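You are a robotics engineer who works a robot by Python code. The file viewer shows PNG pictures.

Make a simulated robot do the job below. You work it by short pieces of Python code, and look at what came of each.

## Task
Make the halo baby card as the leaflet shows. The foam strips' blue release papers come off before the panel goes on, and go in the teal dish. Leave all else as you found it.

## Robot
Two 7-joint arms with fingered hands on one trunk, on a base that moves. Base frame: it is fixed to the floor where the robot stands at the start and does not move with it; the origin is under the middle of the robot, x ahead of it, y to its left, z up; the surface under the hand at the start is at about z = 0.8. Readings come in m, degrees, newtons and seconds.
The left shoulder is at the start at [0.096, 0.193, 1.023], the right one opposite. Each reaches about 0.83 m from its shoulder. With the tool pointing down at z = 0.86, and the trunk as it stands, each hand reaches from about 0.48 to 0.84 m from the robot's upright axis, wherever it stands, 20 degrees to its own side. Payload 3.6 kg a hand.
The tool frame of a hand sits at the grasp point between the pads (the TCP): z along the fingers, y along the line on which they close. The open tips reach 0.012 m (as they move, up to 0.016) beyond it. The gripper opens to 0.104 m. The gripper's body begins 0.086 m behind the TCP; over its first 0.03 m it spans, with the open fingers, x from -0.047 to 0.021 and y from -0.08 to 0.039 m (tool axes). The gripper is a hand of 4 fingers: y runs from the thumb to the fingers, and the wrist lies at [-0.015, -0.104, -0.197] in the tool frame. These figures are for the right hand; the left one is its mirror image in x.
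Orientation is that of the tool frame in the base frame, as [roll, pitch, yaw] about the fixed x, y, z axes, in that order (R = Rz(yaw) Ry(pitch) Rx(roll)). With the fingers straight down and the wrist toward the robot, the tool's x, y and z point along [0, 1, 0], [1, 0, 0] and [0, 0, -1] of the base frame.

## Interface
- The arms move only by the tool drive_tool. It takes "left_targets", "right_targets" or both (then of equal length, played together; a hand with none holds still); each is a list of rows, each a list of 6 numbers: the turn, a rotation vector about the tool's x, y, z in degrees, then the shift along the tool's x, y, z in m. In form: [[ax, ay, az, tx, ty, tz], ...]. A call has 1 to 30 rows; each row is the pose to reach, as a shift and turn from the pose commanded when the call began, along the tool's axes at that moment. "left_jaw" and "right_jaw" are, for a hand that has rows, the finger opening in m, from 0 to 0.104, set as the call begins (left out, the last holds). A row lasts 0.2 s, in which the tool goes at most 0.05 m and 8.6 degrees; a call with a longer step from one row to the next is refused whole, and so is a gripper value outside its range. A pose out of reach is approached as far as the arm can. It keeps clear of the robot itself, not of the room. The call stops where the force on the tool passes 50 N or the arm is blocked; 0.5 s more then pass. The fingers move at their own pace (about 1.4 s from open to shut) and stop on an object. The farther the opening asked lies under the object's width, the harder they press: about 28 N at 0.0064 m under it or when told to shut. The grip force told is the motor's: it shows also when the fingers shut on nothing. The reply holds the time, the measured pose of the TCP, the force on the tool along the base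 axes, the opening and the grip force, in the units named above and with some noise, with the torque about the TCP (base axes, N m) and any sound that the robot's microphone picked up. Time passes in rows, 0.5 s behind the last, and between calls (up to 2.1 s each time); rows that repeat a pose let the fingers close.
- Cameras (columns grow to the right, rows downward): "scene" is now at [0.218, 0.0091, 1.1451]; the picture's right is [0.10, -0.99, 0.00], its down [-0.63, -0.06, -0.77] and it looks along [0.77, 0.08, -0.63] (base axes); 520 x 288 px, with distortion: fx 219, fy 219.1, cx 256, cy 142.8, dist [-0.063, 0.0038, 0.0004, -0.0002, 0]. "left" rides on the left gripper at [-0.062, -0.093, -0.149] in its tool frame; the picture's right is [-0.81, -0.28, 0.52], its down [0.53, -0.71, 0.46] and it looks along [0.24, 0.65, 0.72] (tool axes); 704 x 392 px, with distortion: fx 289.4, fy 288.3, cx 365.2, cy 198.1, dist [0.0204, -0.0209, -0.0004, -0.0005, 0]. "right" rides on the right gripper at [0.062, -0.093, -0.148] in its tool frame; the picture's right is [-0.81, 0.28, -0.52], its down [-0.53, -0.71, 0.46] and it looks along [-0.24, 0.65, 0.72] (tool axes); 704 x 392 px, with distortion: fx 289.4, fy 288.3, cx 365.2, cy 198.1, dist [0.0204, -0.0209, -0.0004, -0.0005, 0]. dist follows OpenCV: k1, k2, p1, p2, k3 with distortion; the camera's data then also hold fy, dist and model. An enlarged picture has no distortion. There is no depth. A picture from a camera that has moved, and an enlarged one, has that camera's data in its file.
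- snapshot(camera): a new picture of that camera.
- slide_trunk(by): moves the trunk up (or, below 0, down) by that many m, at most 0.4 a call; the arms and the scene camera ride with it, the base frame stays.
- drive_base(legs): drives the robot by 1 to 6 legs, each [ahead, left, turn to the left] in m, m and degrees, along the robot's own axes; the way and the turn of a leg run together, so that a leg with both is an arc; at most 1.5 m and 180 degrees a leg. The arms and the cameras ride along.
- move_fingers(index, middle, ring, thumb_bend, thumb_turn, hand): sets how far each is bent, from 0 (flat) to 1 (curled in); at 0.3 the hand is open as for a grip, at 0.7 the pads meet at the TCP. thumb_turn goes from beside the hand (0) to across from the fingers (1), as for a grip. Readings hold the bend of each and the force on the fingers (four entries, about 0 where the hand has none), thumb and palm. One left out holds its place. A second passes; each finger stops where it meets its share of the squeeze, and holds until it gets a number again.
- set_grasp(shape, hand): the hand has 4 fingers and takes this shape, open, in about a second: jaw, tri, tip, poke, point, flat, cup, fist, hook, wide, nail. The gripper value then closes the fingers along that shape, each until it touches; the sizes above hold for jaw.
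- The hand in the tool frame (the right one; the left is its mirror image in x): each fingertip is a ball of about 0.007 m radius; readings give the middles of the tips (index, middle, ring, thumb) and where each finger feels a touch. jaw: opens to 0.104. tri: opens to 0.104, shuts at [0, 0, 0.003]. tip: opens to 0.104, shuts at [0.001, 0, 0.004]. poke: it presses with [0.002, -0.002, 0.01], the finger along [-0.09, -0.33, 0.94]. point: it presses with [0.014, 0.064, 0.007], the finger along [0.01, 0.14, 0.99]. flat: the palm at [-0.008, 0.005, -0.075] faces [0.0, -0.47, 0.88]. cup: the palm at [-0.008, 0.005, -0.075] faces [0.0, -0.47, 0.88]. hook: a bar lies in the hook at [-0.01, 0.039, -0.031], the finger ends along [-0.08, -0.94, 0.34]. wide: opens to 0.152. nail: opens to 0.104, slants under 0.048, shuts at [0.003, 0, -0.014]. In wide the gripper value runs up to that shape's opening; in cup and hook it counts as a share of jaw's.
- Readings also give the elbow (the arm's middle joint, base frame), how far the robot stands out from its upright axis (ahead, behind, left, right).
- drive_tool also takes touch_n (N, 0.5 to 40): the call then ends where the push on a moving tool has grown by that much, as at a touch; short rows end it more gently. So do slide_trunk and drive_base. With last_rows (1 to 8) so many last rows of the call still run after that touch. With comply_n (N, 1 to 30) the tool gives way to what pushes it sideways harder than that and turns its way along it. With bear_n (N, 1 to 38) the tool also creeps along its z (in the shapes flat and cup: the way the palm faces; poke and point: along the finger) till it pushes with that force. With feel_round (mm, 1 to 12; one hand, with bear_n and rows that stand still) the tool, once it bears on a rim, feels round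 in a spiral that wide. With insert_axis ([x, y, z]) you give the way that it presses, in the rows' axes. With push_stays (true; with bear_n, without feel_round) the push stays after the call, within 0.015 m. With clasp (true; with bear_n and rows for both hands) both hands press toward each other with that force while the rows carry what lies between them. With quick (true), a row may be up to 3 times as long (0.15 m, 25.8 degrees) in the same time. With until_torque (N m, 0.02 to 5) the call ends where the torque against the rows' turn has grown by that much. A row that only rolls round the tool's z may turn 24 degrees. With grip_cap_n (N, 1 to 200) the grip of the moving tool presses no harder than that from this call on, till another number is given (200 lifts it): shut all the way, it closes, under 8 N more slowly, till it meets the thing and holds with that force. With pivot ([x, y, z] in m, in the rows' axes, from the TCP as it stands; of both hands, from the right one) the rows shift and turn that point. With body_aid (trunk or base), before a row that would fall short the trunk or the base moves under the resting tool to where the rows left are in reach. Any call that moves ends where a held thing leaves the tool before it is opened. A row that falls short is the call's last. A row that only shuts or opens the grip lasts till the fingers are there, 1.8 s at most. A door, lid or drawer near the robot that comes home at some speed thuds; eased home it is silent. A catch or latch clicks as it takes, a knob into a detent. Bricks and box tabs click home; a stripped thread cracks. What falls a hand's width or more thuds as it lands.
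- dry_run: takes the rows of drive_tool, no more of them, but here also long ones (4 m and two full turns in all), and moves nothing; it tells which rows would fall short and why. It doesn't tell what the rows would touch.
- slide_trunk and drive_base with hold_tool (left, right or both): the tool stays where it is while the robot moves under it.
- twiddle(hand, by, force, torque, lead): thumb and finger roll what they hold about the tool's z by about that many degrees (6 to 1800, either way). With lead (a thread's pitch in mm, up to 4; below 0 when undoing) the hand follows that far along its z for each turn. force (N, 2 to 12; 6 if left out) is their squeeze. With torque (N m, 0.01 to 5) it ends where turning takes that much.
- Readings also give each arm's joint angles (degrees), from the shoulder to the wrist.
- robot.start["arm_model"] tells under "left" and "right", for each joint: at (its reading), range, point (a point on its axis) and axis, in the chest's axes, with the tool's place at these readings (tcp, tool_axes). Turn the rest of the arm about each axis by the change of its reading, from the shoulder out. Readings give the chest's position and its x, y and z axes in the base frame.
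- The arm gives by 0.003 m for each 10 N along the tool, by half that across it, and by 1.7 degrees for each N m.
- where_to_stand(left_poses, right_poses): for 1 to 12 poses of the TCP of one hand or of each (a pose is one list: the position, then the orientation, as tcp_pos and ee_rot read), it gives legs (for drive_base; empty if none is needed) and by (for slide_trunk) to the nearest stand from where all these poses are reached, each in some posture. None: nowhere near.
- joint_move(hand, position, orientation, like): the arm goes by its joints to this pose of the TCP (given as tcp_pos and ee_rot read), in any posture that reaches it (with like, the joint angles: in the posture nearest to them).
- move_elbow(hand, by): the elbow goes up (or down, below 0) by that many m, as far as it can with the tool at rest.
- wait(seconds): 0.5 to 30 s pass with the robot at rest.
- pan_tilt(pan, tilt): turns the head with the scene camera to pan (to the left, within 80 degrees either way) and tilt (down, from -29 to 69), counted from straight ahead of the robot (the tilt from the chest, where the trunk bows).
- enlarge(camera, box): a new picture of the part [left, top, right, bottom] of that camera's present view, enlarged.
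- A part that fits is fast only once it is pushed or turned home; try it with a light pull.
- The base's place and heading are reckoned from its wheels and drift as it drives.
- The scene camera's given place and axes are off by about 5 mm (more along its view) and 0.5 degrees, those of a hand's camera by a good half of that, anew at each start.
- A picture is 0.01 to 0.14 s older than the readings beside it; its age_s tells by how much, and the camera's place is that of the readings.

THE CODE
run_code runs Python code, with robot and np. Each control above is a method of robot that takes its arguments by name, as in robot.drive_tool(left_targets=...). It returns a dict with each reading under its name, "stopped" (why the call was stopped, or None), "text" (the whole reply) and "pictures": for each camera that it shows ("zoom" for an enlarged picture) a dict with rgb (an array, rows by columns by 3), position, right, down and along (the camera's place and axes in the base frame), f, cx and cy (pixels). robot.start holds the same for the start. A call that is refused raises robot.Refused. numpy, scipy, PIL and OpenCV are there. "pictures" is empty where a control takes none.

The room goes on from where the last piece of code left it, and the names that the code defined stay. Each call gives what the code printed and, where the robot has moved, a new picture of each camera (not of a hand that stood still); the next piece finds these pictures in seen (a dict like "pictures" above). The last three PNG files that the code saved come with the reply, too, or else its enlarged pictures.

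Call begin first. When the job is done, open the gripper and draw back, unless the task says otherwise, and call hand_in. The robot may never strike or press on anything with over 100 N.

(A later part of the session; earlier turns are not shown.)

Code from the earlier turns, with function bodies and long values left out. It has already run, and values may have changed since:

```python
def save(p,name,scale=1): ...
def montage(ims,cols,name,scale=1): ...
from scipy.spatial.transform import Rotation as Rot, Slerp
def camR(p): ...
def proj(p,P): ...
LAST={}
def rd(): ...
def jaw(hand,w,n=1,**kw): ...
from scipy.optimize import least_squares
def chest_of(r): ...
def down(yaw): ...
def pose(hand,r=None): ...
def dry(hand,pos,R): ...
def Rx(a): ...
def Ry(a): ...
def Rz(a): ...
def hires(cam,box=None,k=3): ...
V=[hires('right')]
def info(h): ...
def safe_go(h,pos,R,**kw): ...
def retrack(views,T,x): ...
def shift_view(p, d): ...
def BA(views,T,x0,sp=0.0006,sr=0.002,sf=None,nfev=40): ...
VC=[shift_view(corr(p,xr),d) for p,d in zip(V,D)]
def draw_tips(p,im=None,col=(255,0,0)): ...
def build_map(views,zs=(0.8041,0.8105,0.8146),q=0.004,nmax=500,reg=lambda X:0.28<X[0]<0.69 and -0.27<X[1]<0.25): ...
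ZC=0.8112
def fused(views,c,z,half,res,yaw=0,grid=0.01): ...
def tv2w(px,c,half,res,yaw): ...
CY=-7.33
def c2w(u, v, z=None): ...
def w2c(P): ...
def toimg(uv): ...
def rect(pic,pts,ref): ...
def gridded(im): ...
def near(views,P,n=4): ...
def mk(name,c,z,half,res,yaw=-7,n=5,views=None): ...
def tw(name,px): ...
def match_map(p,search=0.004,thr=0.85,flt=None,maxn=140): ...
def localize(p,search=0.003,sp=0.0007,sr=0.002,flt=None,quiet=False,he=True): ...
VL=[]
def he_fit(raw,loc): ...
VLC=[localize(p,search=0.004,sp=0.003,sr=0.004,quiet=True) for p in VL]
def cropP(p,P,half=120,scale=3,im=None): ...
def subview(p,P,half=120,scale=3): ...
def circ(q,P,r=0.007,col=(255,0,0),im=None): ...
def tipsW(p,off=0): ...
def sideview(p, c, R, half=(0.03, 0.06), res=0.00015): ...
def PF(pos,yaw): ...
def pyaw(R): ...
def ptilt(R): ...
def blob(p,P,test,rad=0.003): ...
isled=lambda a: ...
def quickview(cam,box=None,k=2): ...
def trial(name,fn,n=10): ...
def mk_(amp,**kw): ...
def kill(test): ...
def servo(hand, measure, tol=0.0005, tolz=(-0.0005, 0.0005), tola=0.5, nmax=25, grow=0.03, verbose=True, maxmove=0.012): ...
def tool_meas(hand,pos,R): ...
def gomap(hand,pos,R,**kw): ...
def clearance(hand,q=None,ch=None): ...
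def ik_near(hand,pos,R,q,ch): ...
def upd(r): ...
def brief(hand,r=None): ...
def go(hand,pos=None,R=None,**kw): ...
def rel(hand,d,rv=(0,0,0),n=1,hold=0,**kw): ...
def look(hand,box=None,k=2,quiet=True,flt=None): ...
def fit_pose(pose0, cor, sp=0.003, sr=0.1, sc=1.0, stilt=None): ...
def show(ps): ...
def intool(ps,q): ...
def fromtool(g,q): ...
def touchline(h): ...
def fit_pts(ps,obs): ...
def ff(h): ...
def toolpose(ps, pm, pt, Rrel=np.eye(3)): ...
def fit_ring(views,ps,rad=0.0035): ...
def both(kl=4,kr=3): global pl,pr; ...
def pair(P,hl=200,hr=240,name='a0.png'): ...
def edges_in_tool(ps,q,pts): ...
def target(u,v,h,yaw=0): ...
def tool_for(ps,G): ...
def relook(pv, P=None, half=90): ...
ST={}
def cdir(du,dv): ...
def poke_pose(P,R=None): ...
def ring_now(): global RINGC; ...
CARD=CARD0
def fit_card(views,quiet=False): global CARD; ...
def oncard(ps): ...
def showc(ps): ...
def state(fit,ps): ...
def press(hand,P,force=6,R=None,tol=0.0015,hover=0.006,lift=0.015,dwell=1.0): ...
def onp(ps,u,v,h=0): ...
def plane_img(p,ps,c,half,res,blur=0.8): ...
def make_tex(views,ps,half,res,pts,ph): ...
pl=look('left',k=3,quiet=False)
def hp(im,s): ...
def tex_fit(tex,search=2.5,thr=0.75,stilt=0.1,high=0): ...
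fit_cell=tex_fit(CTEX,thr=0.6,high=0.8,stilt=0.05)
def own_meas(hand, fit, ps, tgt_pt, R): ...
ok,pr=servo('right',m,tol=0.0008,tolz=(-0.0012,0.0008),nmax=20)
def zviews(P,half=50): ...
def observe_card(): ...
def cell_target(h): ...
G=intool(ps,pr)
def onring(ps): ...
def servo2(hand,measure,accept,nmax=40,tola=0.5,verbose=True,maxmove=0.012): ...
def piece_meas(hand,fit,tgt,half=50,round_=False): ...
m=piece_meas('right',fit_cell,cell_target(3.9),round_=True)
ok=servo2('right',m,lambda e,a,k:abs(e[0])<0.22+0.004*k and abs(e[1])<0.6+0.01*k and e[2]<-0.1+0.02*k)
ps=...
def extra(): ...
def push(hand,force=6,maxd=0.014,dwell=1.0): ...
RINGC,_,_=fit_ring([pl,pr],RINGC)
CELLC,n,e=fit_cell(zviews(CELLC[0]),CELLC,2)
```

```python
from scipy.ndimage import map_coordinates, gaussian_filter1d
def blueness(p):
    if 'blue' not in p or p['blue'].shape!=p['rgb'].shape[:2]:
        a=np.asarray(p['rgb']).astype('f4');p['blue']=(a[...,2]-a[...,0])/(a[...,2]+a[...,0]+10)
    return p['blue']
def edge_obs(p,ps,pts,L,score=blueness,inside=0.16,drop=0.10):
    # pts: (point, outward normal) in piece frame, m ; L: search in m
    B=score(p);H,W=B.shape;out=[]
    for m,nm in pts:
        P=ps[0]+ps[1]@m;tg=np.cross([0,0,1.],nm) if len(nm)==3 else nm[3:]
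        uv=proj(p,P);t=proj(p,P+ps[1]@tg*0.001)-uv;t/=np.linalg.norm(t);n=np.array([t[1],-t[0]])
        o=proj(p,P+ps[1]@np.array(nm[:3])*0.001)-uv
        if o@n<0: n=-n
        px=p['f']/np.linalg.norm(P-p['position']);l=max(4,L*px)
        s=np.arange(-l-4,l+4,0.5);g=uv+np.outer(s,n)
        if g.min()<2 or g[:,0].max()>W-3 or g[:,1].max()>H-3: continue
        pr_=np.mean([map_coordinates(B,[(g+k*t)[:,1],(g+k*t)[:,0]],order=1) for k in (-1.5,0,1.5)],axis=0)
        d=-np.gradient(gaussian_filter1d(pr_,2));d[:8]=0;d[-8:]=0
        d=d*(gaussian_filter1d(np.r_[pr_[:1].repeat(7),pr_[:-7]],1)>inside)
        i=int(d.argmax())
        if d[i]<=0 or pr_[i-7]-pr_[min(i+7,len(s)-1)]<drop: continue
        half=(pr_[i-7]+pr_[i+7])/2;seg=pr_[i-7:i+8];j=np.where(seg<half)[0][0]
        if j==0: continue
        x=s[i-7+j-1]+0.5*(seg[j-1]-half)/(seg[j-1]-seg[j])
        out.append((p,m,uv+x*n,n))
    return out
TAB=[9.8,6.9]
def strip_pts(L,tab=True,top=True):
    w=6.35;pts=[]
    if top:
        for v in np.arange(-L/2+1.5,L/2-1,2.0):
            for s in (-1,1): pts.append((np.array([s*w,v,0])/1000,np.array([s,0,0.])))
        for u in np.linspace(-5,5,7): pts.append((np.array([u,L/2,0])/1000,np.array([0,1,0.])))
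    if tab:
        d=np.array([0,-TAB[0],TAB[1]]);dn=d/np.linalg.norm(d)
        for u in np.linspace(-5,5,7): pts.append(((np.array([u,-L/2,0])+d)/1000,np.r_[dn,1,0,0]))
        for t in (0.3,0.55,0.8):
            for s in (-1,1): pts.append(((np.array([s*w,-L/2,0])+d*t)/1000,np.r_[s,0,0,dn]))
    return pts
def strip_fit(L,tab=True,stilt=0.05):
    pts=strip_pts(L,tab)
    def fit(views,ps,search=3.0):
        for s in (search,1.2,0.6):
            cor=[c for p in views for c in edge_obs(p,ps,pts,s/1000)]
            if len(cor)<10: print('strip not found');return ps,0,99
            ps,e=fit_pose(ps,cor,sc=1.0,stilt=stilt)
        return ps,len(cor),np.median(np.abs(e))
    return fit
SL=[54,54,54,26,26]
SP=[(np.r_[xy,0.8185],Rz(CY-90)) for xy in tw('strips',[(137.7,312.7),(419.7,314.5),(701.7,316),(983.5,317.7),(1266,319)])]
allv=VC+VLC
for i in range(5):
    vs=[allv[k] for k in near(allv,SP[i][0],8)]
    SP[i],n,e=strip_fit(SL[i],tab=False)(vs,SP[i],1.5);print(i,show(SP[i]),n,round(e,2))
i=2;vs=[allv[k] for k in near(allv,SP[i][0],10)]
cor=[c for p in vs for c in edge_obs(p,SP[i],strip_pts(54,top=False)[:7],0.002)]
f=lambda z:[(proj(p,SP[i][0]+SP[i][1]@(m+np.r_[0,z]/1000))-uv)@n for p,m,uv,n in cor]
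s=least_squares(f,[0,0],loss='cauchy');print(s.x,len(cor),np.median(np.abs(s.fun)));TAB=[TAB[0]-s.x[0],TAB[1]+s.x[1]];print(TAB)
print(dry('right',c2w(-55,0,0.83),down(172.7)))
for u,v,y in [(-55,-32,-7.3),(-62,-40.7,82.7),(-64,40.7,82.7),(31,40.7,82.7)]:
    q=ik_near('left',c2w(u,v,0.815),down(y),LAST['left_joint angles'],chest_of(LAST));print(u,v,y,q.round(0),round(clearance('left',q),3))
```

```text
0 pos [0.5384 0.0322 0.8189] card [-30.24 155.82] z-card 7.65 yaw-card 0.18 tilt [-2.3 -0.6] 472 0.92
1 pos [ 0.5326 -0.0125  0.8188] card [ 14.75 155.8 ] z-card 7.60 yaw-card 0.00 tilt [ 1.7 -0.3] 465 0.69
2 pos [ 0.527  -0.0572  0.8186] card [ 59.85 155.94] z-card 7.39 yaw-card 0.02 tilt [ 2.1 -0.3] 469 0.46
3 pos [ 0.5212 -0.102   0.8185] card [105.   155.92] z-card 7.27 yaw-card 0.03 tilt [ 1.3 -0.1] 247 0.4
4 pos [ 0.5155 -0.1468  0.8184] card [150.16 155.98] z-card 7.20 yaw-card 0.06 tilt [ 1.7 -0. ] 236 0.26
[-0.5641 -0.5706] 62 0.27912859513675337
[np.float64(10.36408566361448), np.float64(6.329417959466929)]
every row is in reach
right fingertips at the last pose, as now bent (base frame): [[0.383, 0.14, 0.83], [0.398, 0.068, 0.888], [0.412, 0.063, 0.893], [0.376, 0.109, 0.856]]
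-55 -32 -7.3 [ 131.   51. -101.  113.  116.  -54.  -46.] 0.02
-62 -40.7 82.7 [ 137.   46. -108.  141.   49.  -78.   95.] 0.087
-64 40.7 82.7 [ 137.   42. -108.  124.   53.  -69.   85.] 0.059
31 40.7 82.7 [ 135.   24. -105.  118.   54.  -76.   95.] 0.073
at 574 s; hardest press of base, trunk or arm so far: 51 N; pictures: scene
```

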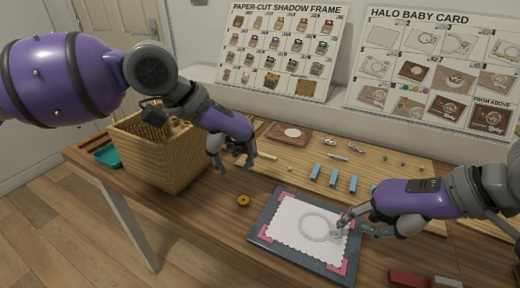

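```python
SP=[(np.r_[s[0][:2],0.8185],Rz(CY-90)) for s in SP]
fitL=strip_fit(54,stilt=0.02);fitS=strip_fit(26,stilt=0.02)
def own_meas(hand,fit,ps,tgt_pt,R,pm=(0,0,0),half=100):
    # a resting piece seen by the hand's own camera; its height is taken as known
    def m():
        q=look(hand);z=relook(q,ps[0],half)
        p2,n,e=fit([z],ps);c,Rq=q['tcp']
        o=np.array(z['position']);P=o+(p2[0]-o)*(ps[0][2]-o[2])/(p2[0][2]-o[2])+ps[1]@(np.array(pm)/1000)
        ST['seen']=P
        return c+Rq@(np.array(tgt_pt)/1000)-P,np.degrees(Rot.from_matrix(Rq@R.T).as_rotvec()),q
    return m
def approach(hand,ps,pm,pt,R,w,shape='nail',fit=None,half=100,tolxy=(0.8,0.8),tolz=0.4):
    if LAST[hand+'_shape']!=shape: upd(robot.set_grasp(shape=shape,hand=hand))
    jaw(hand,w,4)
    tp=onp(ps,*pm)-R@(np.array(pt)/1000)
    p0,_=pose(hand)
    if p0[2]<0.85: go(hand,[p0[0],p0[1],0.86])
    d=dry(hand,tp+[0,0,0.045],R).split('\n')[0]
    if not d.startswith('every'): raise RuntimeError(d)
    gomap(hand,tp+[0,0,0.045],R);gomap(hand,tp+[0,0,0.016],R);info(hand)
    m=own_meas(hand,fit,ps,pt,R,pm,half) if fit else tool_meas(hand,tp,R)
    e,a,_=m();rel(hand,-e+[0,0,0.012],-a,n=2)
    e,a,_=m();rel(hand,-e+[0,0,0.0015],-a,n=4,touch_n=2.5)
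    if LAST['stopped']: brief(hand)
    ok=servo2(hand,m,lambda e,a,k:abs(e[0])<tolxy[0]*(1+.03*k) and abs(e[1])<tolxy[1]*(1+.03*k) and abs(e[2])<tolz*(1+.02*k) and np.linalg.norm(a)<0.8,tola=0.6)
    return ok
rel('right',[0,0,0.03],n=2)
safe_go('left',[0.42,0.17,0.95],down(50));safe_go('left',[0.50,0.185,0.91],down(50));print(clearance('left'))
ok=approach('right',SP[0],(0,0,0),(3.5,-1.5,-8.1),down(172.7),0.021,fit=fitL,tolxy=(0.9,1.5));print(ST['seen']-SP[0][0])
both(3,3);qs=pair(SP[0][0],200,220)
```

```text
left t=575.9 pos=[0.4202, 0.1672, 0.948] rot=[-179.9, 0.2, 50.0] F=[-1.0, 0.7, -0.8] w=0.0282 gf=0.2 ff=[0.1, 0.0, 0.1, 0.1, 0.1, 0.0]
   err [ 0.0002 -0.0028 -0.002 ]
left t=577.1 pos=[0.4991, 0.1889, 0.9102] rot=[-179.9, 0.0, 49.7] F=[0.0, -0.2, -0.2] w=0.0282 gf=0.1 ff=[0.0, 0.0, 0.0, 0.0, 0.0, 0.0]
   err [-0.0009  0.0039  0.0002]
0.04874467953560546
right t=583.1 pos=[0.5443, 0.0351, 0.8568] rot=[-179.9, 0.0, 172.7] F=[0.3, -0.2, 0.3] w=0.0219 gf=0.1 ff=[0.1, 0.0, 0.0, 0.0, 0.1, 0.1]
   err [0.0023 0.0019 0.0014]
right [122.8, 16.0, -87.5, 59.6, 111.6, -62.0, -45.4] elbow [0.3124, -0.2493, 1.0224] chest [-0.0124, -0.0002, 1.0518]
   0 [ 0.02 -2.62 -1.07] [-0.28 -0.18 -0.04] [0.  0.1] 0.0
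   1 [0.13 0.97 3.08] [-0.21 -0.18 -0.06] [0. 0.] -0.3
   2 [-0.01  0.8   2.92] [-0.31 -0.17 -0.06] [0. 0.] -0.9
   3 [-0.56 -0.52  0.1 ] [-0.35 -0.14  0.01] [0. 0.] 0.1
servo ok after 3 [-0.56 -0.52  0.1 ] [-0.35 -0.14  0.01]
[ 0.0013 -0.0001  0.    ]
at 588 s; hardest press of base, trunk or arm so far: 51 N; pictures: scene, right, left, a0.png
```

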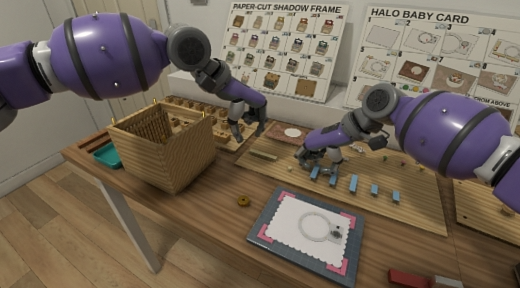

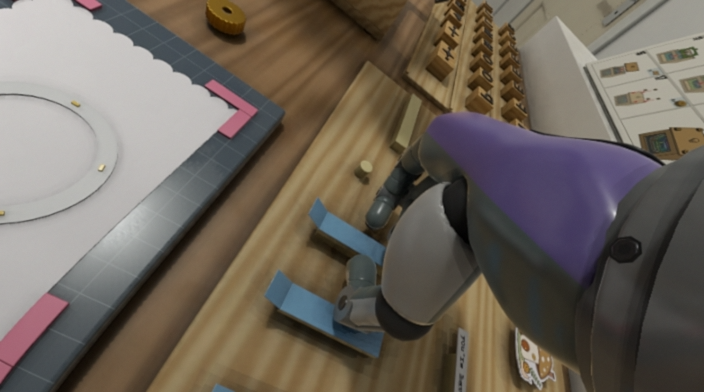

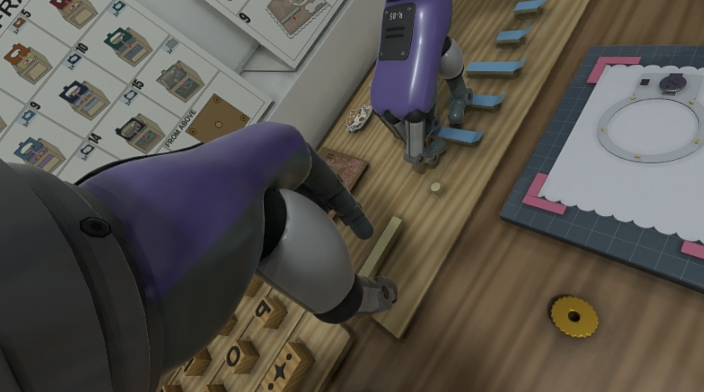

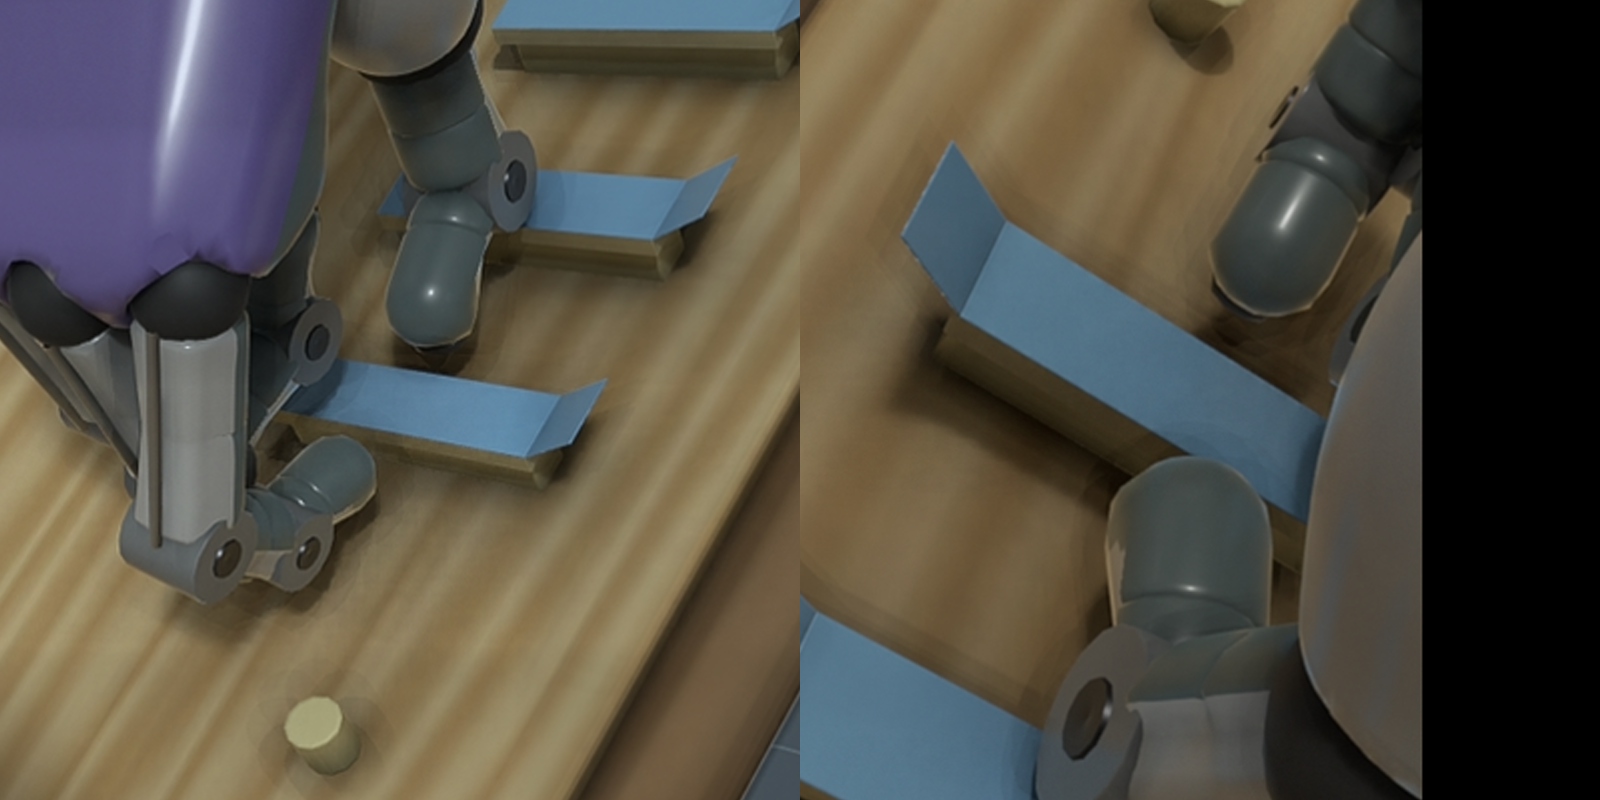

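```python
def grab(hand,fit,ps,cap=6,half=100,lift=0.007,hl=200,hr=220,w=0.0):
    jaw(hand,w,12,grip_cap_n=cap);brief(hand);touchline(hand)
    both(3,3);q=pr if hand=='right' else pl
    ps,n,e=fit(zviews(ps[0],half),ps);G=intool(ps,q);print(show(ps),n,round(e,2),'in tool',(G[0]*1000).round(1))
    rel(hand,[0,0,lift],n=2,hold=2);brief(hand);touchline(hand)
    both(3,3);q=pr if hand=='right' else pl
    p2=fromtool(G,q) if not LAST['stopped'] else ps
    ps,n,e=fit(zviews(p2[0],half),p2);G=intool(ps,q);print(show(ps),n,round(e,2),'in tool',(G[0]*1000).round(1))
    pair(ps[0],hl,hr);ST['G']=G;ST['ps']=ps
    return ps,G
ps,G=grab('right',fitL,SP[0])
```

```text
right t=591.1 pos=[0.5436, 0.0333, 0.8109] rot=[-179.7, 0.2, 172.7] F=[0.13, 0.64, 0.61] w=0.0077 gf=6.1 ff=[6.1, 0.0, 0.0, 0.0, 4.9, 0.0]
['right_fingertips: [[0.0042, 0.0099, -0.0134], [-0.009, -0.0024, -0.0589], [-0.0254, -0.0044, -0.0661], [0.0032, -0.0129, -0.0149]]', 'right_touch: [[0.0005, 0.0041, -0.0084], -, -, [-0.0005, -0.0077, -0.0081]]']
pos [0.5385 0.0322 0.8185] card [-30.26 155.98] z-card 7.27 yaw-card -0.15 tilt [-0.1 -0.2] 99 0.5 in tool [ 4.1 -2.3 -7.6]
right t=592.0 pos=[0.5446, 0.0321, 0.8178] rot=[-179.8, 0.2, 172.7] F=[-0.06, 0.59, -0.25] w=0.007 gf=5.8 ff=[5.2, 0.0, 0.0, 0.0, 5.3, 0.1]
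['right_fingertips: [[0.0042, 0.0099, -0.0134], [-0.009, -0.0024, -0.0589], [-0.0254, -0.0044, -0.0661], [0.0032, -0.0129, -0.0149]]', 'right_touch: [[0.0, 0.0049, -0.0075], -, -, [-0.0012, -0.0076, -0.0075]]']
pos [0.5386 0.0322 0.825 ] card [-30.29 156.07] z-card 13.80 yaw-card -0.17 tilt [-0.3  1.7] 102 0.44 in tool [ 6.1 -0.9 -8.1]
at 592 s; hardest press of base, trunk or arm so far: 51 N; pictures: scene, right, a0.png
```

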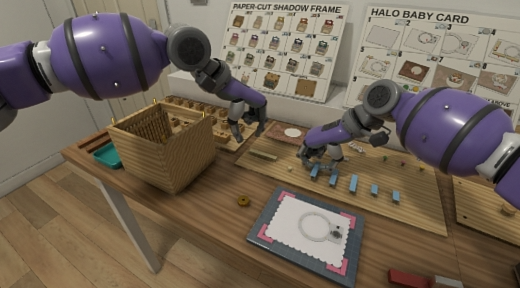

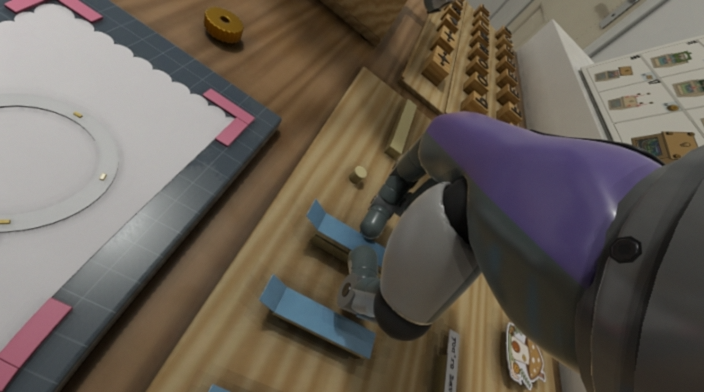

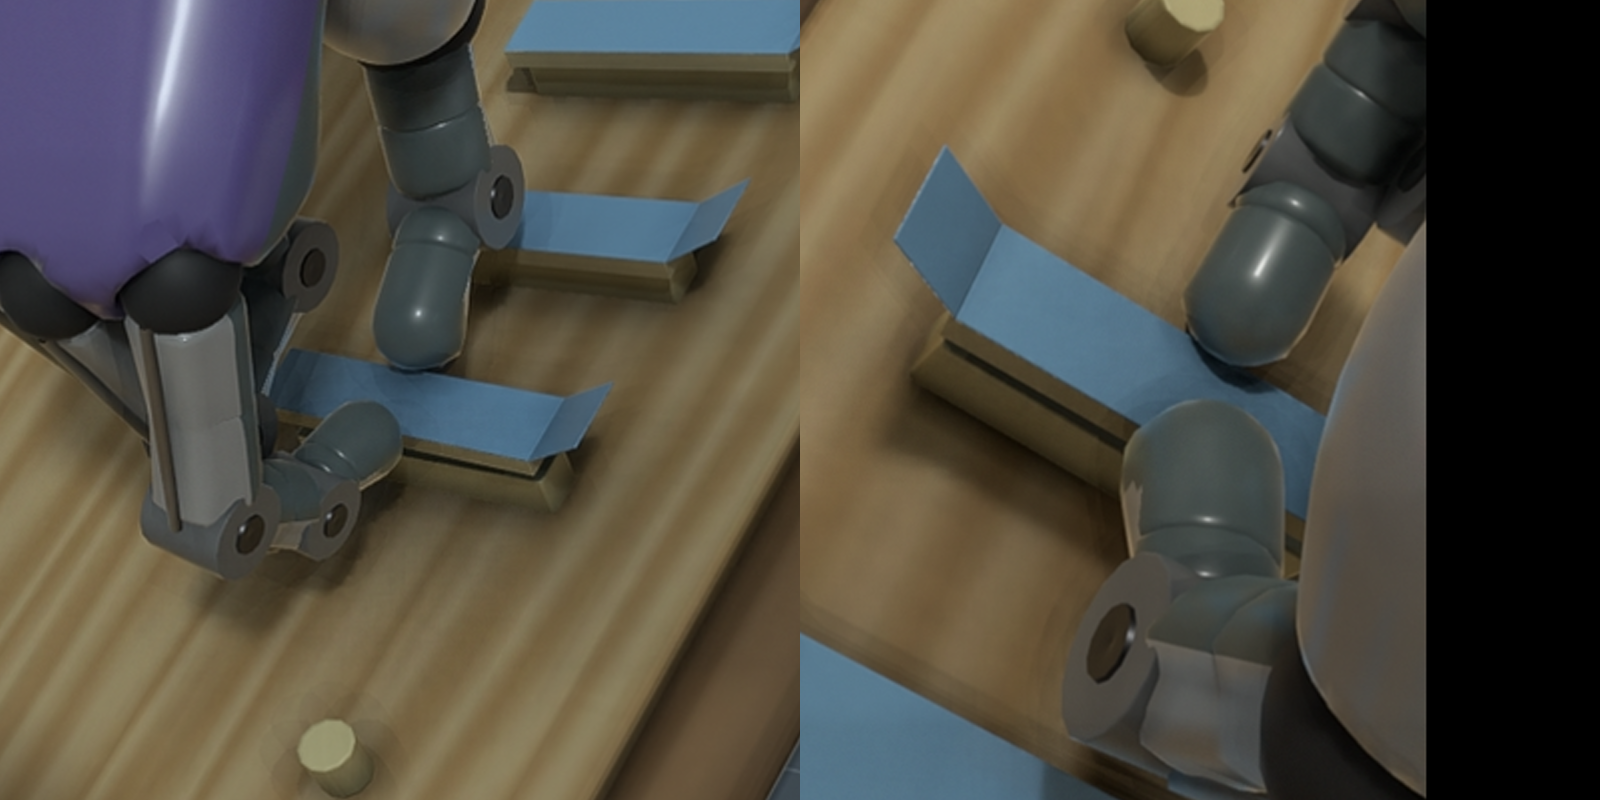

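```python
def ctarget(u,v,h,yaw=0): return onp(CARD,u,v,h),CARD[1]@Rz(yaw)
def carry(hand,fit,tgt,half=100,hover=12,R_via=None,hl=220,hr=240):
    G=ST['G'];p0,_=pose(hand)
    if p0[2]<0.85: rel(hand,[0,0,0.858-p0[2]],n=5)
    u,v,h,yaw=tgt
    tp,R=tool_for(ctarget(u,v,h+40,yaw),G)
    d=dry(hand,tp,R).split('\n')[0]
    if not d.startswith('every'): raise RuntimeError(d)
    gomap(hand,tp,R,step=0.025)
    if LAST['stopped']: raise RuntimeError('stopped')
    tp,R=tool_for(ctarget(u,v,h+hover,yaw),G);gomap(hand,tp,R,step=0.01);info(hand)
    both(3,3);fit_card([pl,pr]);q=pr if hand=='right' else pl
    ps=fromtool(G,q);ps,n,e=fit(zviews(ps[0],half),ps);ST['G']=intool(ps,q);ST['ps']=ps;ST['obs']=pl if hand=='right' else pr
    print(showc(ps),n,round(e,2),'in tool',(ST['G'][0]*1000).round(1));pair(ps[0],hl,hr)
def settle(hand,fit,tgt,gap,half=100,tol=0.5,tolang=0.5,zacc=0.0,round_=False,nmax=40):
    u,v,h,yaw=tgt
    m=piece_meas(hand,fit,ctarget(u,v,h+gap,yaw),half,round_);e,a,_=m()
    ST['tiltw']=0.6
    if e[2]>0.006: rel(hand,-e+[0,0,0.005],-a,n=3);e,a,_=m()
    if e[2]>0.003: rel(hand,-e+[0,0,0.002],-a,n=2)
    return servo2(hand,m,lambda e,a,k:np.linalg.norm(e[:2])<tol*(1+0.025*k) and e[2]<zacc+0.02*k and abs(a[2])<tolang*(1+0.03*k) and np.linalg.norm(a[:2])<1.0,nmax=nmax,tola=tolang)
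def release(hand,fit,tgt,w,half=100,hl=220,hr=240):
    print('before',showc(ST['ps']))
    jaw(hand,w,5);brief(hand)
    both(3,3);fit_card([pl,pr]);ps=ST['ps'];ps=(np.r_[ps[0][:2],ZC+tgt[2]/1000],Rz(pyaw(ps[1])-90))
    ps,n,e=fit(zviews(ps[0],half),ps);print('after',showc(ps),n,round(e,2));pair(ps[0],hl,hr);return ps
rel('right',[0,0,0.04],n=4)
safe_go('left',[0.49,0.20,0.92],down(22));print(clearance('left'))
T1=(-55,0,4.3,0)
carry('right',fitL,T1)
```

```text
0.03951245330940363
right [127.7, 25.1, -96.7, 100.5, 98.2, -47.9, -10.2] elbow [0.2992, -0.3008, 1.0494] chest [-0.0121, 0.0, 1.0533]
card pos [0.3804 0.0216 0.8112] card [0.44 0.51] z-card -0.04 yaw-card 0.02 tilt [-0.1  0.1] 19 0.12
on card [-52.87   1.45  15.58] yaw 1.09 tilt [-6.7  1.5] 67 0.32 in tool [ 3.1 -3.1 -8.1]
at 598 s; hardest press of base, trunk or arm so far: 51 N; pictures: scene, right, left, a0.png
```

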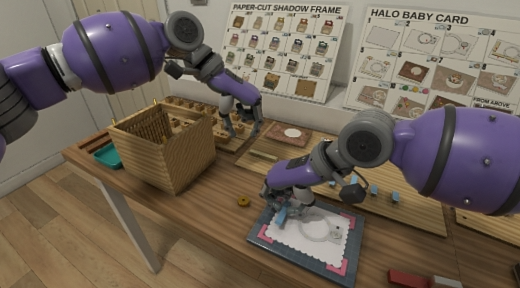

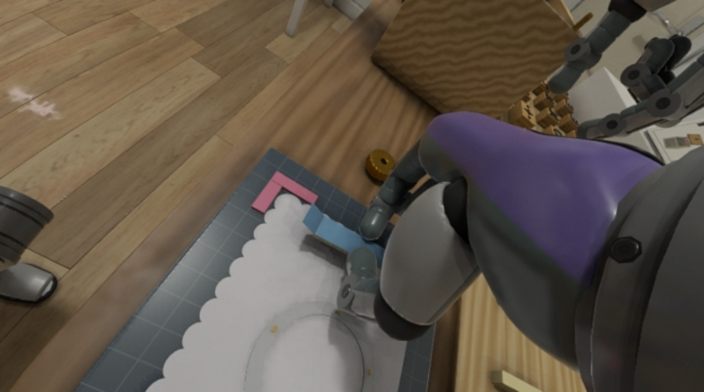

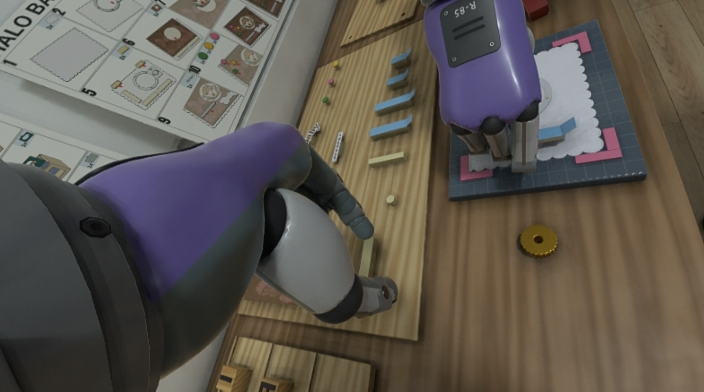

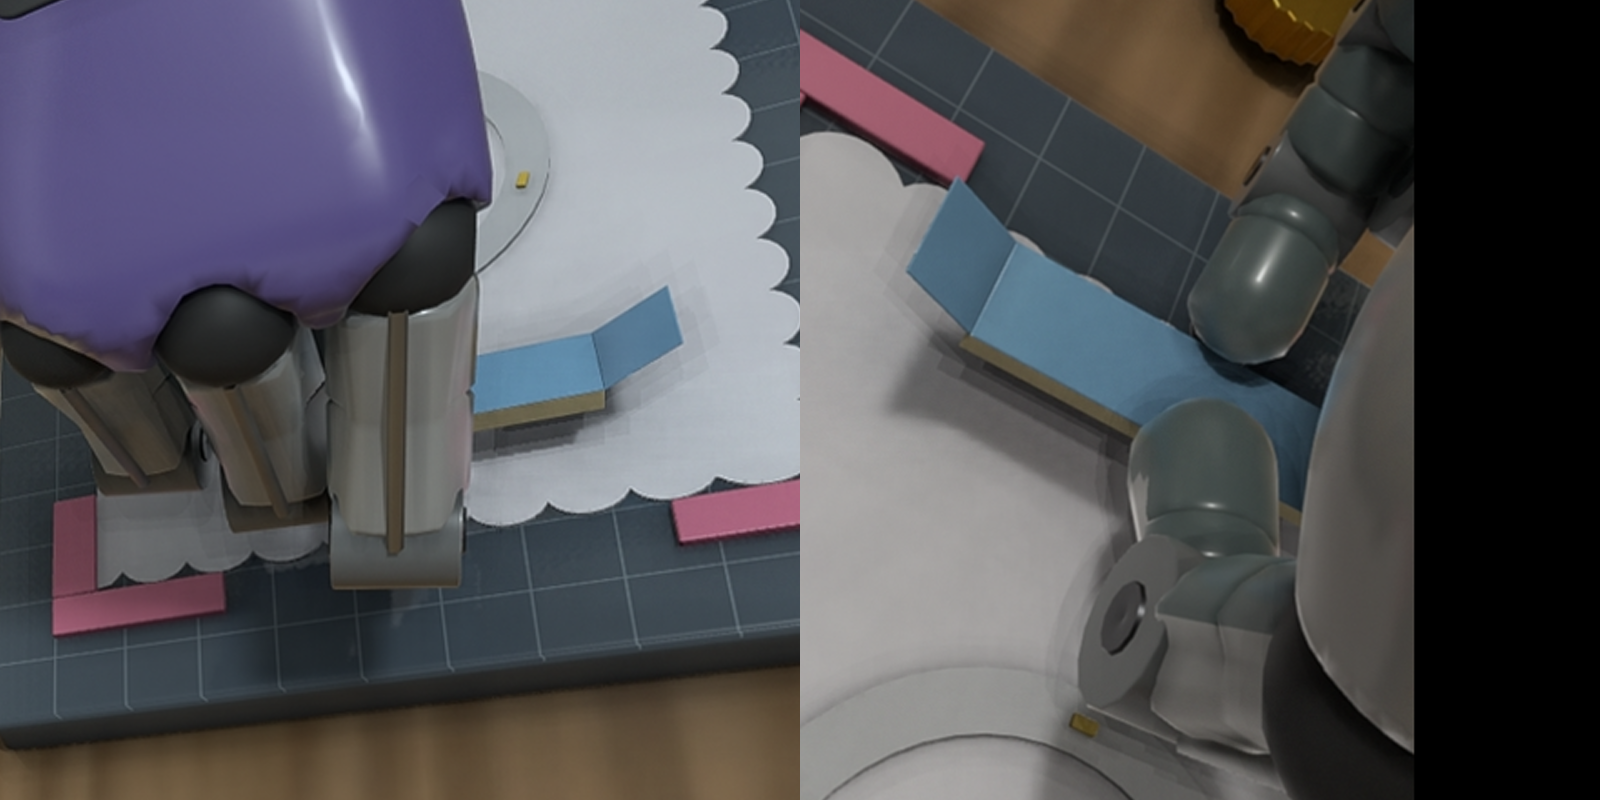

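```python
MOUNT={}
for h,vs in (('right',V),('left',VL)):
    a=np.array([p['tcp'][1].T@(p['position']-p['tcp'][0]) for p in vs]);Rm=Rot.from_matrix([camR(p)@p['tcp'][1] for p in vs]).mean().as_matrix()
    MOUNT[h]=(np.median(a,0),Rm);print(h,MOUNT[h][0],a.std(0))
_hires=hires
def hires(cam,box=None,k=3):
    p=_hires(cam,box,k)
    if cam!='scene':
        t,Rm=MOUNT[cam];R=camR(p).T@Rm;p['tcp']=(p['position']-R@t,R)
    return p
def settle(hand,fit,tgt,gap,half=100,tol=0.5,tolang=0.5,zacc=0.0,round_=False,nmax=40,roll=0,pitch=0,tiltacc=1.0):
    u,v,h,yaw=tgt;tg=ctarget(u,v,h+gap,yaw);tg=(tg[0],tg[1]@Ry(-roll)@Rx(pitch))
    ST['tiltw']=0.6
    m=piece_meas(hand,fit,tg,half,round_);e,a,_=m()
    if e[2]>0.006: rel(hand,-e+[0,0,0.005],-a,n=3);e,a,_=m()
    if e[2]>0.003: rel(hand,-e+[0,0,0.002],-a,n=2)
    return servo2(hand,m,lambda e,a,k:np.linalg.norm(e[:2])<tol*(1+0.025*k) and e[2]<zacc+0.02*k and abs(a[2])<tolang*(1+0.03*k) and np.linalg.norm(a[:2])<tiltacc*(1+0.03*k),nmax=nmax,tola=tolang)
both(3,3);ps,n,e=fitL(zviews(ST['ps'][0],100),ST['ps']);ST['G']=intool(ps,pr);ST['obs']=pl;print(showc(ps),ST['G'][0])
ok=settle('right',fitL,T1,2.0,roll=-3.5)
if ok: S1=release('right',fitL,T1,0.020)
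```

```text
right [ 0.0609 -0.0925 -0.147 ] [0.0009 0.0008 0.0011]
left [-0.0627 -0.0932 -0.149 ] [0.001  0.0013 0.0008]
on card [-52.88   1.45  15.56] yaw 1.07 tilt [-6.7  1.4] [ 0.0028 -0.0031 -0.0064]
   0 [-0.46  0.12  1.84] [-0.76 -0.17  0.13] [5.3 5.3] -0.5
   1 [0.37 0.22 0.43] [-0.32 -0.09  0.11] [5.3 5.3] -1.3
   2 [0.24 0.32 0.68] [-0.3  -0.12  0.1 ] [5.3 5.3] 0.0
   3 [0.19 0.35 0.76] [-0.34 -0.11  0.12] [5.3 5.3] -0.5
   4 [-1.02 -0.23 -0.23] [-0.6  -0.01 -0.05] [5.9 5.8] -0.5
   5 [-1.72  0.89 -0.17] [-6.79 -0.52 -2.67] [6.3 6.1] 0.0
   6 [-0.32  0.55 -0.11] [ 0.03 -1.5   0.34] [4.6 4.5] -0.1
   7 [-0.13  0.02 -0.12] [-0.15 -0.6  -0.08] [4.7 4.5] -0.4
servo ok after 7 [-0.13  0.02 -0.12] [-0.15 -0.6  -0.08]
before on card [-55.13   0.02   6.18] yaw -0.08 tilt [-3.4  1.1]
right t=605.7 pos=[0.3905, 0.0788, 0.8111] rot=[174.0, -6.3, 171.8] F=[0.06, -0.05, 0.15] w=0.0203 gf=0.0 ff=[0.0, 0.1, 0.0, 0.0, 0.0, 0.1]
card pos [0.3805 0.0216 0.8112] card [0.35 0.52] z-card 0.02 yaw-card 0.06 tilt [-0.   0.1] 20 0.13
after on card [-55.25   0.42   3.95] yaw 0.70 tilt [-0.5 -0.1] 85 0.35
at 606 s; hardest press of base, trunk or arm so far: 51 N; pictures: scene, right, a0.png
```

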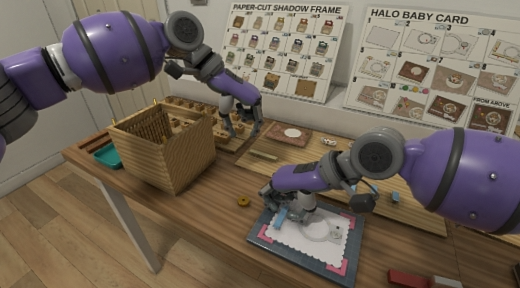

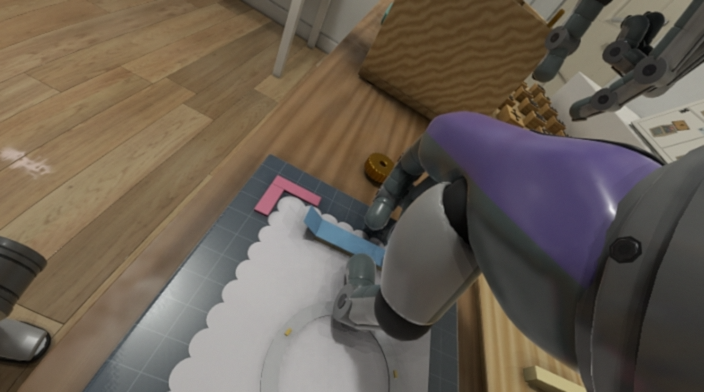

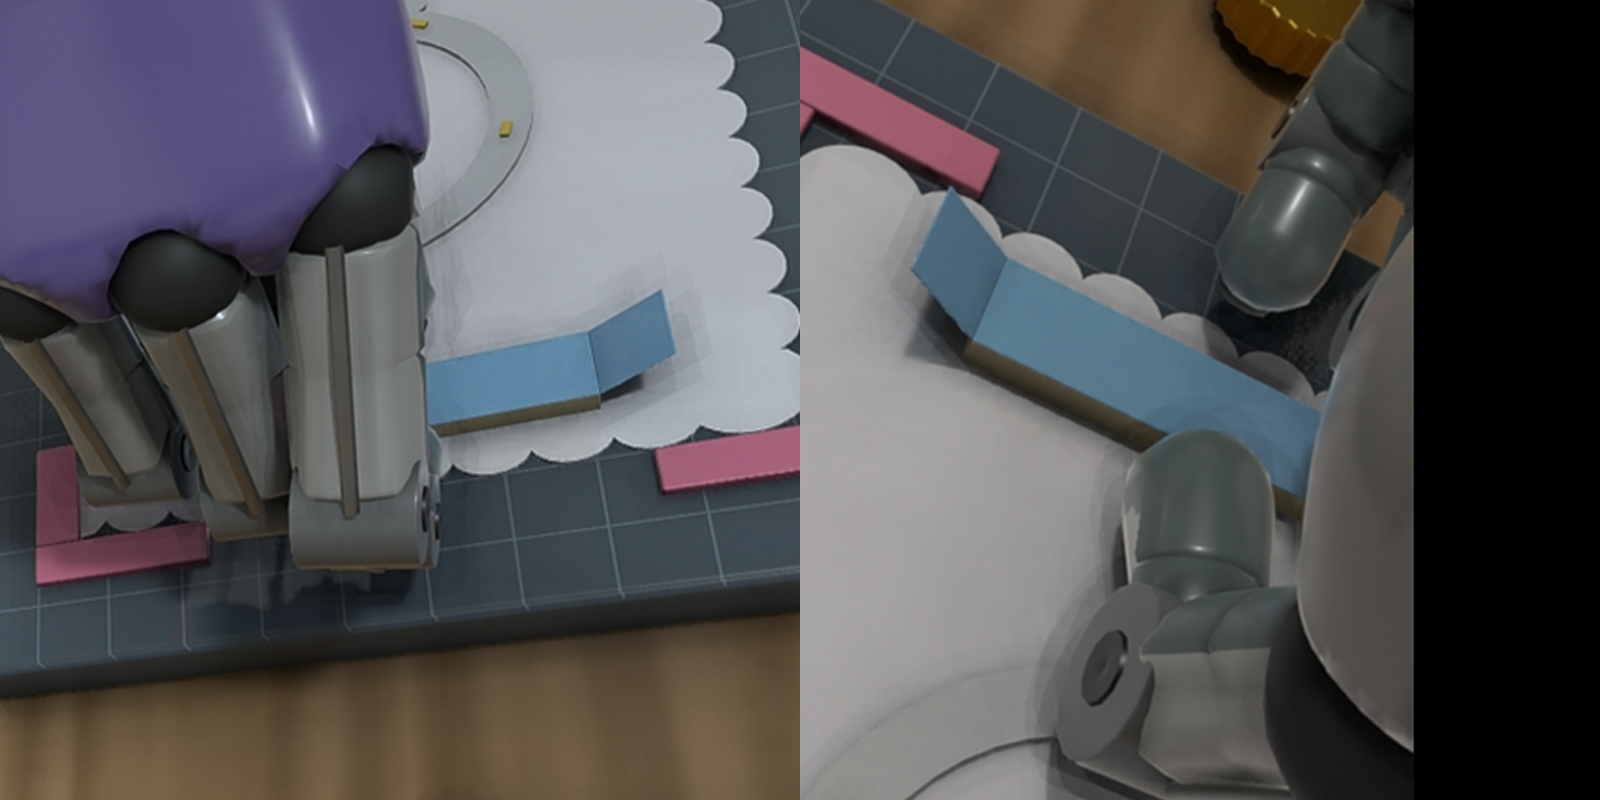

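```python
rel('right',[0,0,0.03],n=4)
def nail_cal(hand,P,R,n=8):
    tp=P-R@np.array([0.003*(1 if hand=='right' else -1),-0.002,-0.0045])
    gomap(hand,tp+[0,0,0.02],R);gomap(hand,tp+[0,0,0.005],R)
    rel(hand,[0,0,-0.008],n=8,touch_n=1.5)
    for k in range(n):
        q=look(hand);c,Rq=q['tcp'];f=ff(hand)[[0,4]];t=np.array(LAST[hand+'_fingertips'])[[0,3]]
        print('  surface in tool z at index, thumb:',[round(((ZC-c[2]-Rq[2,0]*x[0]-Rq[2,1]*(x[1]-np.sign(x[1])*0.004))/Rq[2,2])*1000,2) for x in t],f,t[:,2]*1000)
        rel(hand,[0,0,0.0006 if f.sum()>2 else -0.0005],n=1,hold=1)
    rel(hand,[0,0,0.02],n=3)
jaw('right',0.010,4)
nail_cal('right',c2w(10,7),down(172.7)@Rx(1.5),6)
nail_cal('right',c2w(10,7),down(172.7)@Rx(-6),6)
rel('right',[0,0,0.02],n=2)
def to_point(hand='right'):
    p0,_=pose(hand)
    if p0[2]<0.85: rel(hand,[0,0,0.855-p0[2]],n=4)
    upd(robot.set_grasp(shape='point',hand=hand));rd()
def press_strip(ps,vs,force=6):
    to_point()
    for v in vs: press('right',onp(ps,0,v),force,tol=0.002,lift=0.018)
press_strip(S1,(0,-17,18))
both(3,3);fit_card([pl,pr]);S1,n,e=fitL(zviews(S1[0],100),S1);print(showc(S1),n);qs=pair(S1[0],220,240)
```

```text
right t=609.6 pos=[0.3885, 0.0096, 0.8265] rot=[-178.8, 0.1, 173.0] F=[0.0, 0.2, -0.7] w=0.0097 gf=0.0 ff=[0.0, 0.0, 0.2, 0.0, 0.0, 0.1]
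   err [-0.0004 -0.0031 -0.0001]
  surface in tool z at index, thumb: [np.float64(-4.47), np.float64(-4.01)] [0.3 0. ] [-13.4 -15. ]
  surface in tool z at index, thumb: [np.float64(-4.46), np.float64(-3.99)] [0.2 0. ] [-13.4 -15. ]
  surface in tool z at index, thumb: [np.float64(-4.88), np.float64(-4.45)] [1.6 0.1] [-13.4 -15. ]
  surface in tool z at index, thumb: [np.float64(-5.22), np.float64(-4.77)] [2.6 0. ] [-14.1 -15. ]
  surface in tool z at index, thumb: [np.float64(-5.03), np.float64(-4.58)] [1.4 0. ] [-14.1 -15. ]
  surface in tool z at index, thumb: [np.float64(-4.78), np.float64(-4.35)] [2.6 0. ] [-14.1 -15. ]
  surface in tool z at index, thumb: [np.float64(-2.69), np.float64(-4.43)] [0.  0.7] [-13.5 -15. ]
  surface in tool z at index, thumb: [np.float64(-2.7), np.float64(-4.44)] [0.1 1.1] [-13.5 -15. ]
  surface in tool z at index, thumb: [np.float64(-2.96), np.float64(-4.69)] [0.  1.5] [-13.5 -15. ]
  surface in tool z at index, thumb: [np.float64(-3.28), np.float64(-4.98)] [0.  2.1] [-13.5 -14.9]
  surface in tool z at index, thumb: [np.float64(-3.33), np.float64(-5.02)] [0.  2.7] [-13.5 -14.9]
  surface in tool z at index, thumb: [np.float64(-2.9), np.float64(-4.59)] [0.1 1.2] [-13.5 -14.9]
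servo ok after 0 [-0.91 -0.62  1.13] [-0.05 -0.01 -0.01]
  pressed [0.06, -1.19, 4.43] [3.9 0. ] ['[[0.0136, 0.0639, 0.005], -, -, -]'] []
servo ok after 0 [-1.81 -0.01 -1.72] [-0.05  0.25 -0.03]
  pressed [-0.52, -1.25, 5.77] [5.7 0. ] ['[[0.0135, 0.0656, 0.0046], -, -, -]'] []
right t=649.0 pos=[0.3992, 0.0076, 0.8288] rot=[-179.9, -0.1, 159.9] F=[1.0, 0.2, 0.8] w=0.0001 gf=0.0 ff=[0.0, 0.0, 0.1, 0.1, 0.0, 0.0]
   err [ 0.0017 -0.0025  0.0004]
servo ok after 1 [-0.76  1.25 -0.02] [-0.1   0.31  0.03]
  pressed [0.48, 0.09, 5.89] [6.1 0. ] ['[[0.0141, 0.0633, 0.0049], -, -, -]'] []
card pos [0.38   0.0217 0.8112] card [0.36 0.1 ] z-card -0.03 yaw-card 0.03 tilt [-0.1  0.1] 34 0.13
on card [-55.18   0.36   4.  ] yaw 0.72 tilt [-0.4 -0.2] 130
at 660 s; hardest press of base, trunk or arm so far: 51 N; pictures: scene, right, a0.png
```

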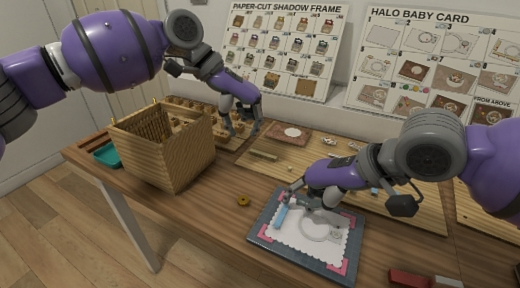

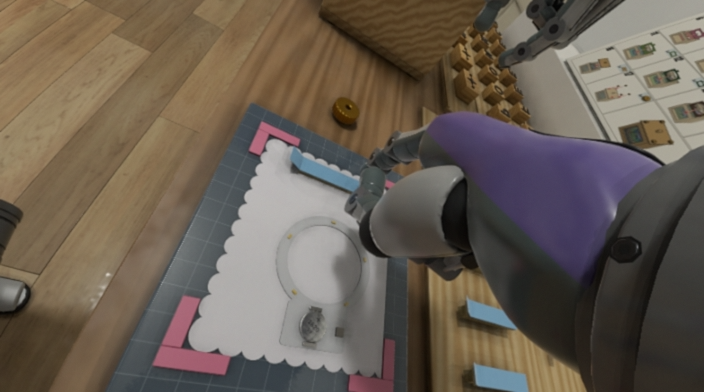

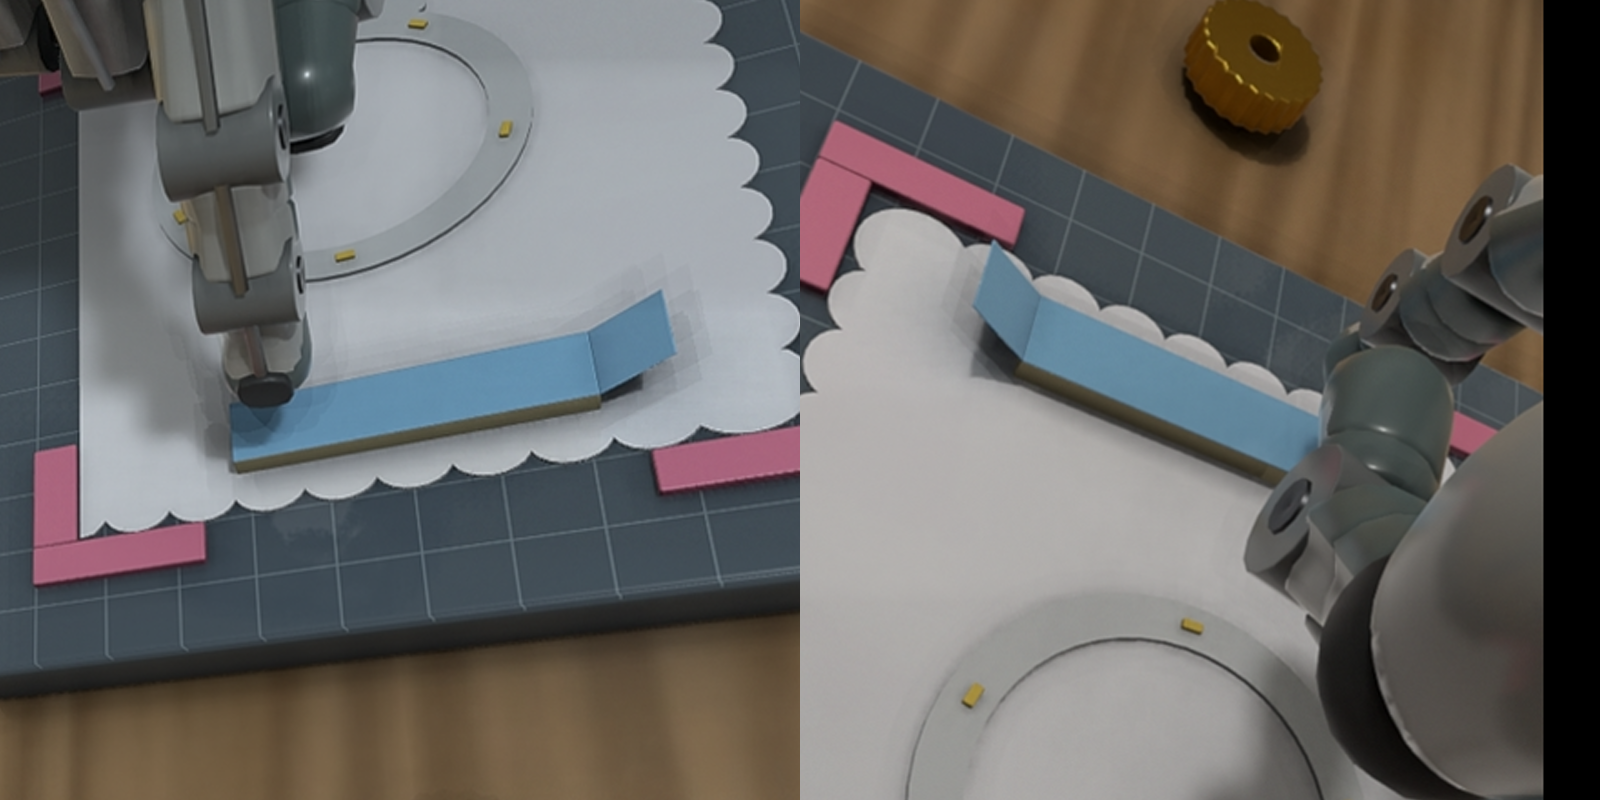

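```python
def park_right(pos=(0.40,-0.17,0.90),yaw=140):
    p0,_=pose('right')
    if p0[2]<0.86: rel('right',[0,0,0.865-p0[2]],n=4)
    safe_go('right',list(pos),down(yaw))
park_right((0.42,-0.16,0.89),140)
upd(robot.set_grasp(shape='nail',hand='left'));jaw('left',0.010,4);print(LAST['left_fingertips'])
safe_go('left',[0.42,0.10,0.90],down(70));info('left')
nail_cal('left',c2w(10,7),down(82.7)@Rx(3),5)
nail_cal('left',c2w(10,7),down(82.7)@Rx(-5),5);info('left');print(clearance('left'))
gomap('left',c2w(10,7,ZC+0.008),down(82.7));both(3,3)
qs=[subview(p,pl['tcp'][0]+[0,0,0.01],h,400/h) for p,h in ((pl,130),(pr,130))]
for q in qs:
    for P in tipsW(pl): circ(q,P)
montage(qs,2,'a0.png')
```

```text
[[-0.0024, 0.0129, -0.0135], [0.0095, -0.004, -0.0471], [0.0249, -0.0075, -0.0551], [-0.0026, -0.0136, -0.0158]]
left [148.9, 49.9, -106.1, 125.2, 70.2, -62.7, 62.5] elbow [0.2105, 0.4177, 1.1236] chest [-0.0128, -0.0008, 1.0549]
left t=670.1 pos=[0.3865, 0.0097, 0.8277] rot=[-176.8, -0.1, 82.4] F=[0.4, 0.8, -0.6] w=0.0099 gf=0.1 ff=[0.0, 0.0, 0.1, 0.0, 0.0, 0.1]
   err [-0.0009 -0.0033 -0.0009]
  surface in tool z at index, thumb: [np.float64(-5.75), np.float64(-4.73)] [0. 0.] [-13.5 -15.8]
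  surface in tool z at index, thumb: [np.float64(-7.31), np.float64(-6.29)] [0.  0.1] [-13.5 -15.8]
  surface in tool z at index, thumb: [np.float64(-7.8), np.float64(-6.8)] [1.3 0. ] [-13.5 -15.8]
  surface in tool z at index, thumb: [np.float64(-7.59), np.float64(-6.59)] [1.9 0. ] [-13.5 -15.8]
  surface in tool z at index, thumb: [np.float64(-7.59), np.float64(-6.6)] [2.7 0. ] [-13.5 -15.8]
  surface in tool z at index, thumb: [np.float64(-6.31), np.float64(-7.99)] [0.1 1.2] [-14.9 -15.8]
  surface in tool z at index, thumb: [np.float64(-6.12), np.float64(-7.8)] [0.  0.5] [-14.9 -15.8]
  surface in tool z at index, thumb: [np.float64(-6.59), np.float64(-8.28)] [0.1 1.7] [-14.9 -15.8]
  surface in tool z at index, thumb: [np.float64(-6.65), np.float64(-8.32)] [0.  2.1] [-14.9 -15.8]
  surface in tool z at index, thumb: [np.float64(-6.43), np.float64(-8.09)] [0.1 2.9] [-14.9 -14.9]
left [140.2, 29.2, -108.6, 130.5, 48.8, -78.6, 102.6] elbow [0.2823, 0.3217, 1.0934] chest [-0.0108, -0.001, 1.0463]
0.08554813338389508
at 684 s; hardest press of base, trunk or arm so far: 51 N; pictures: scene, right, left, a0.png
```

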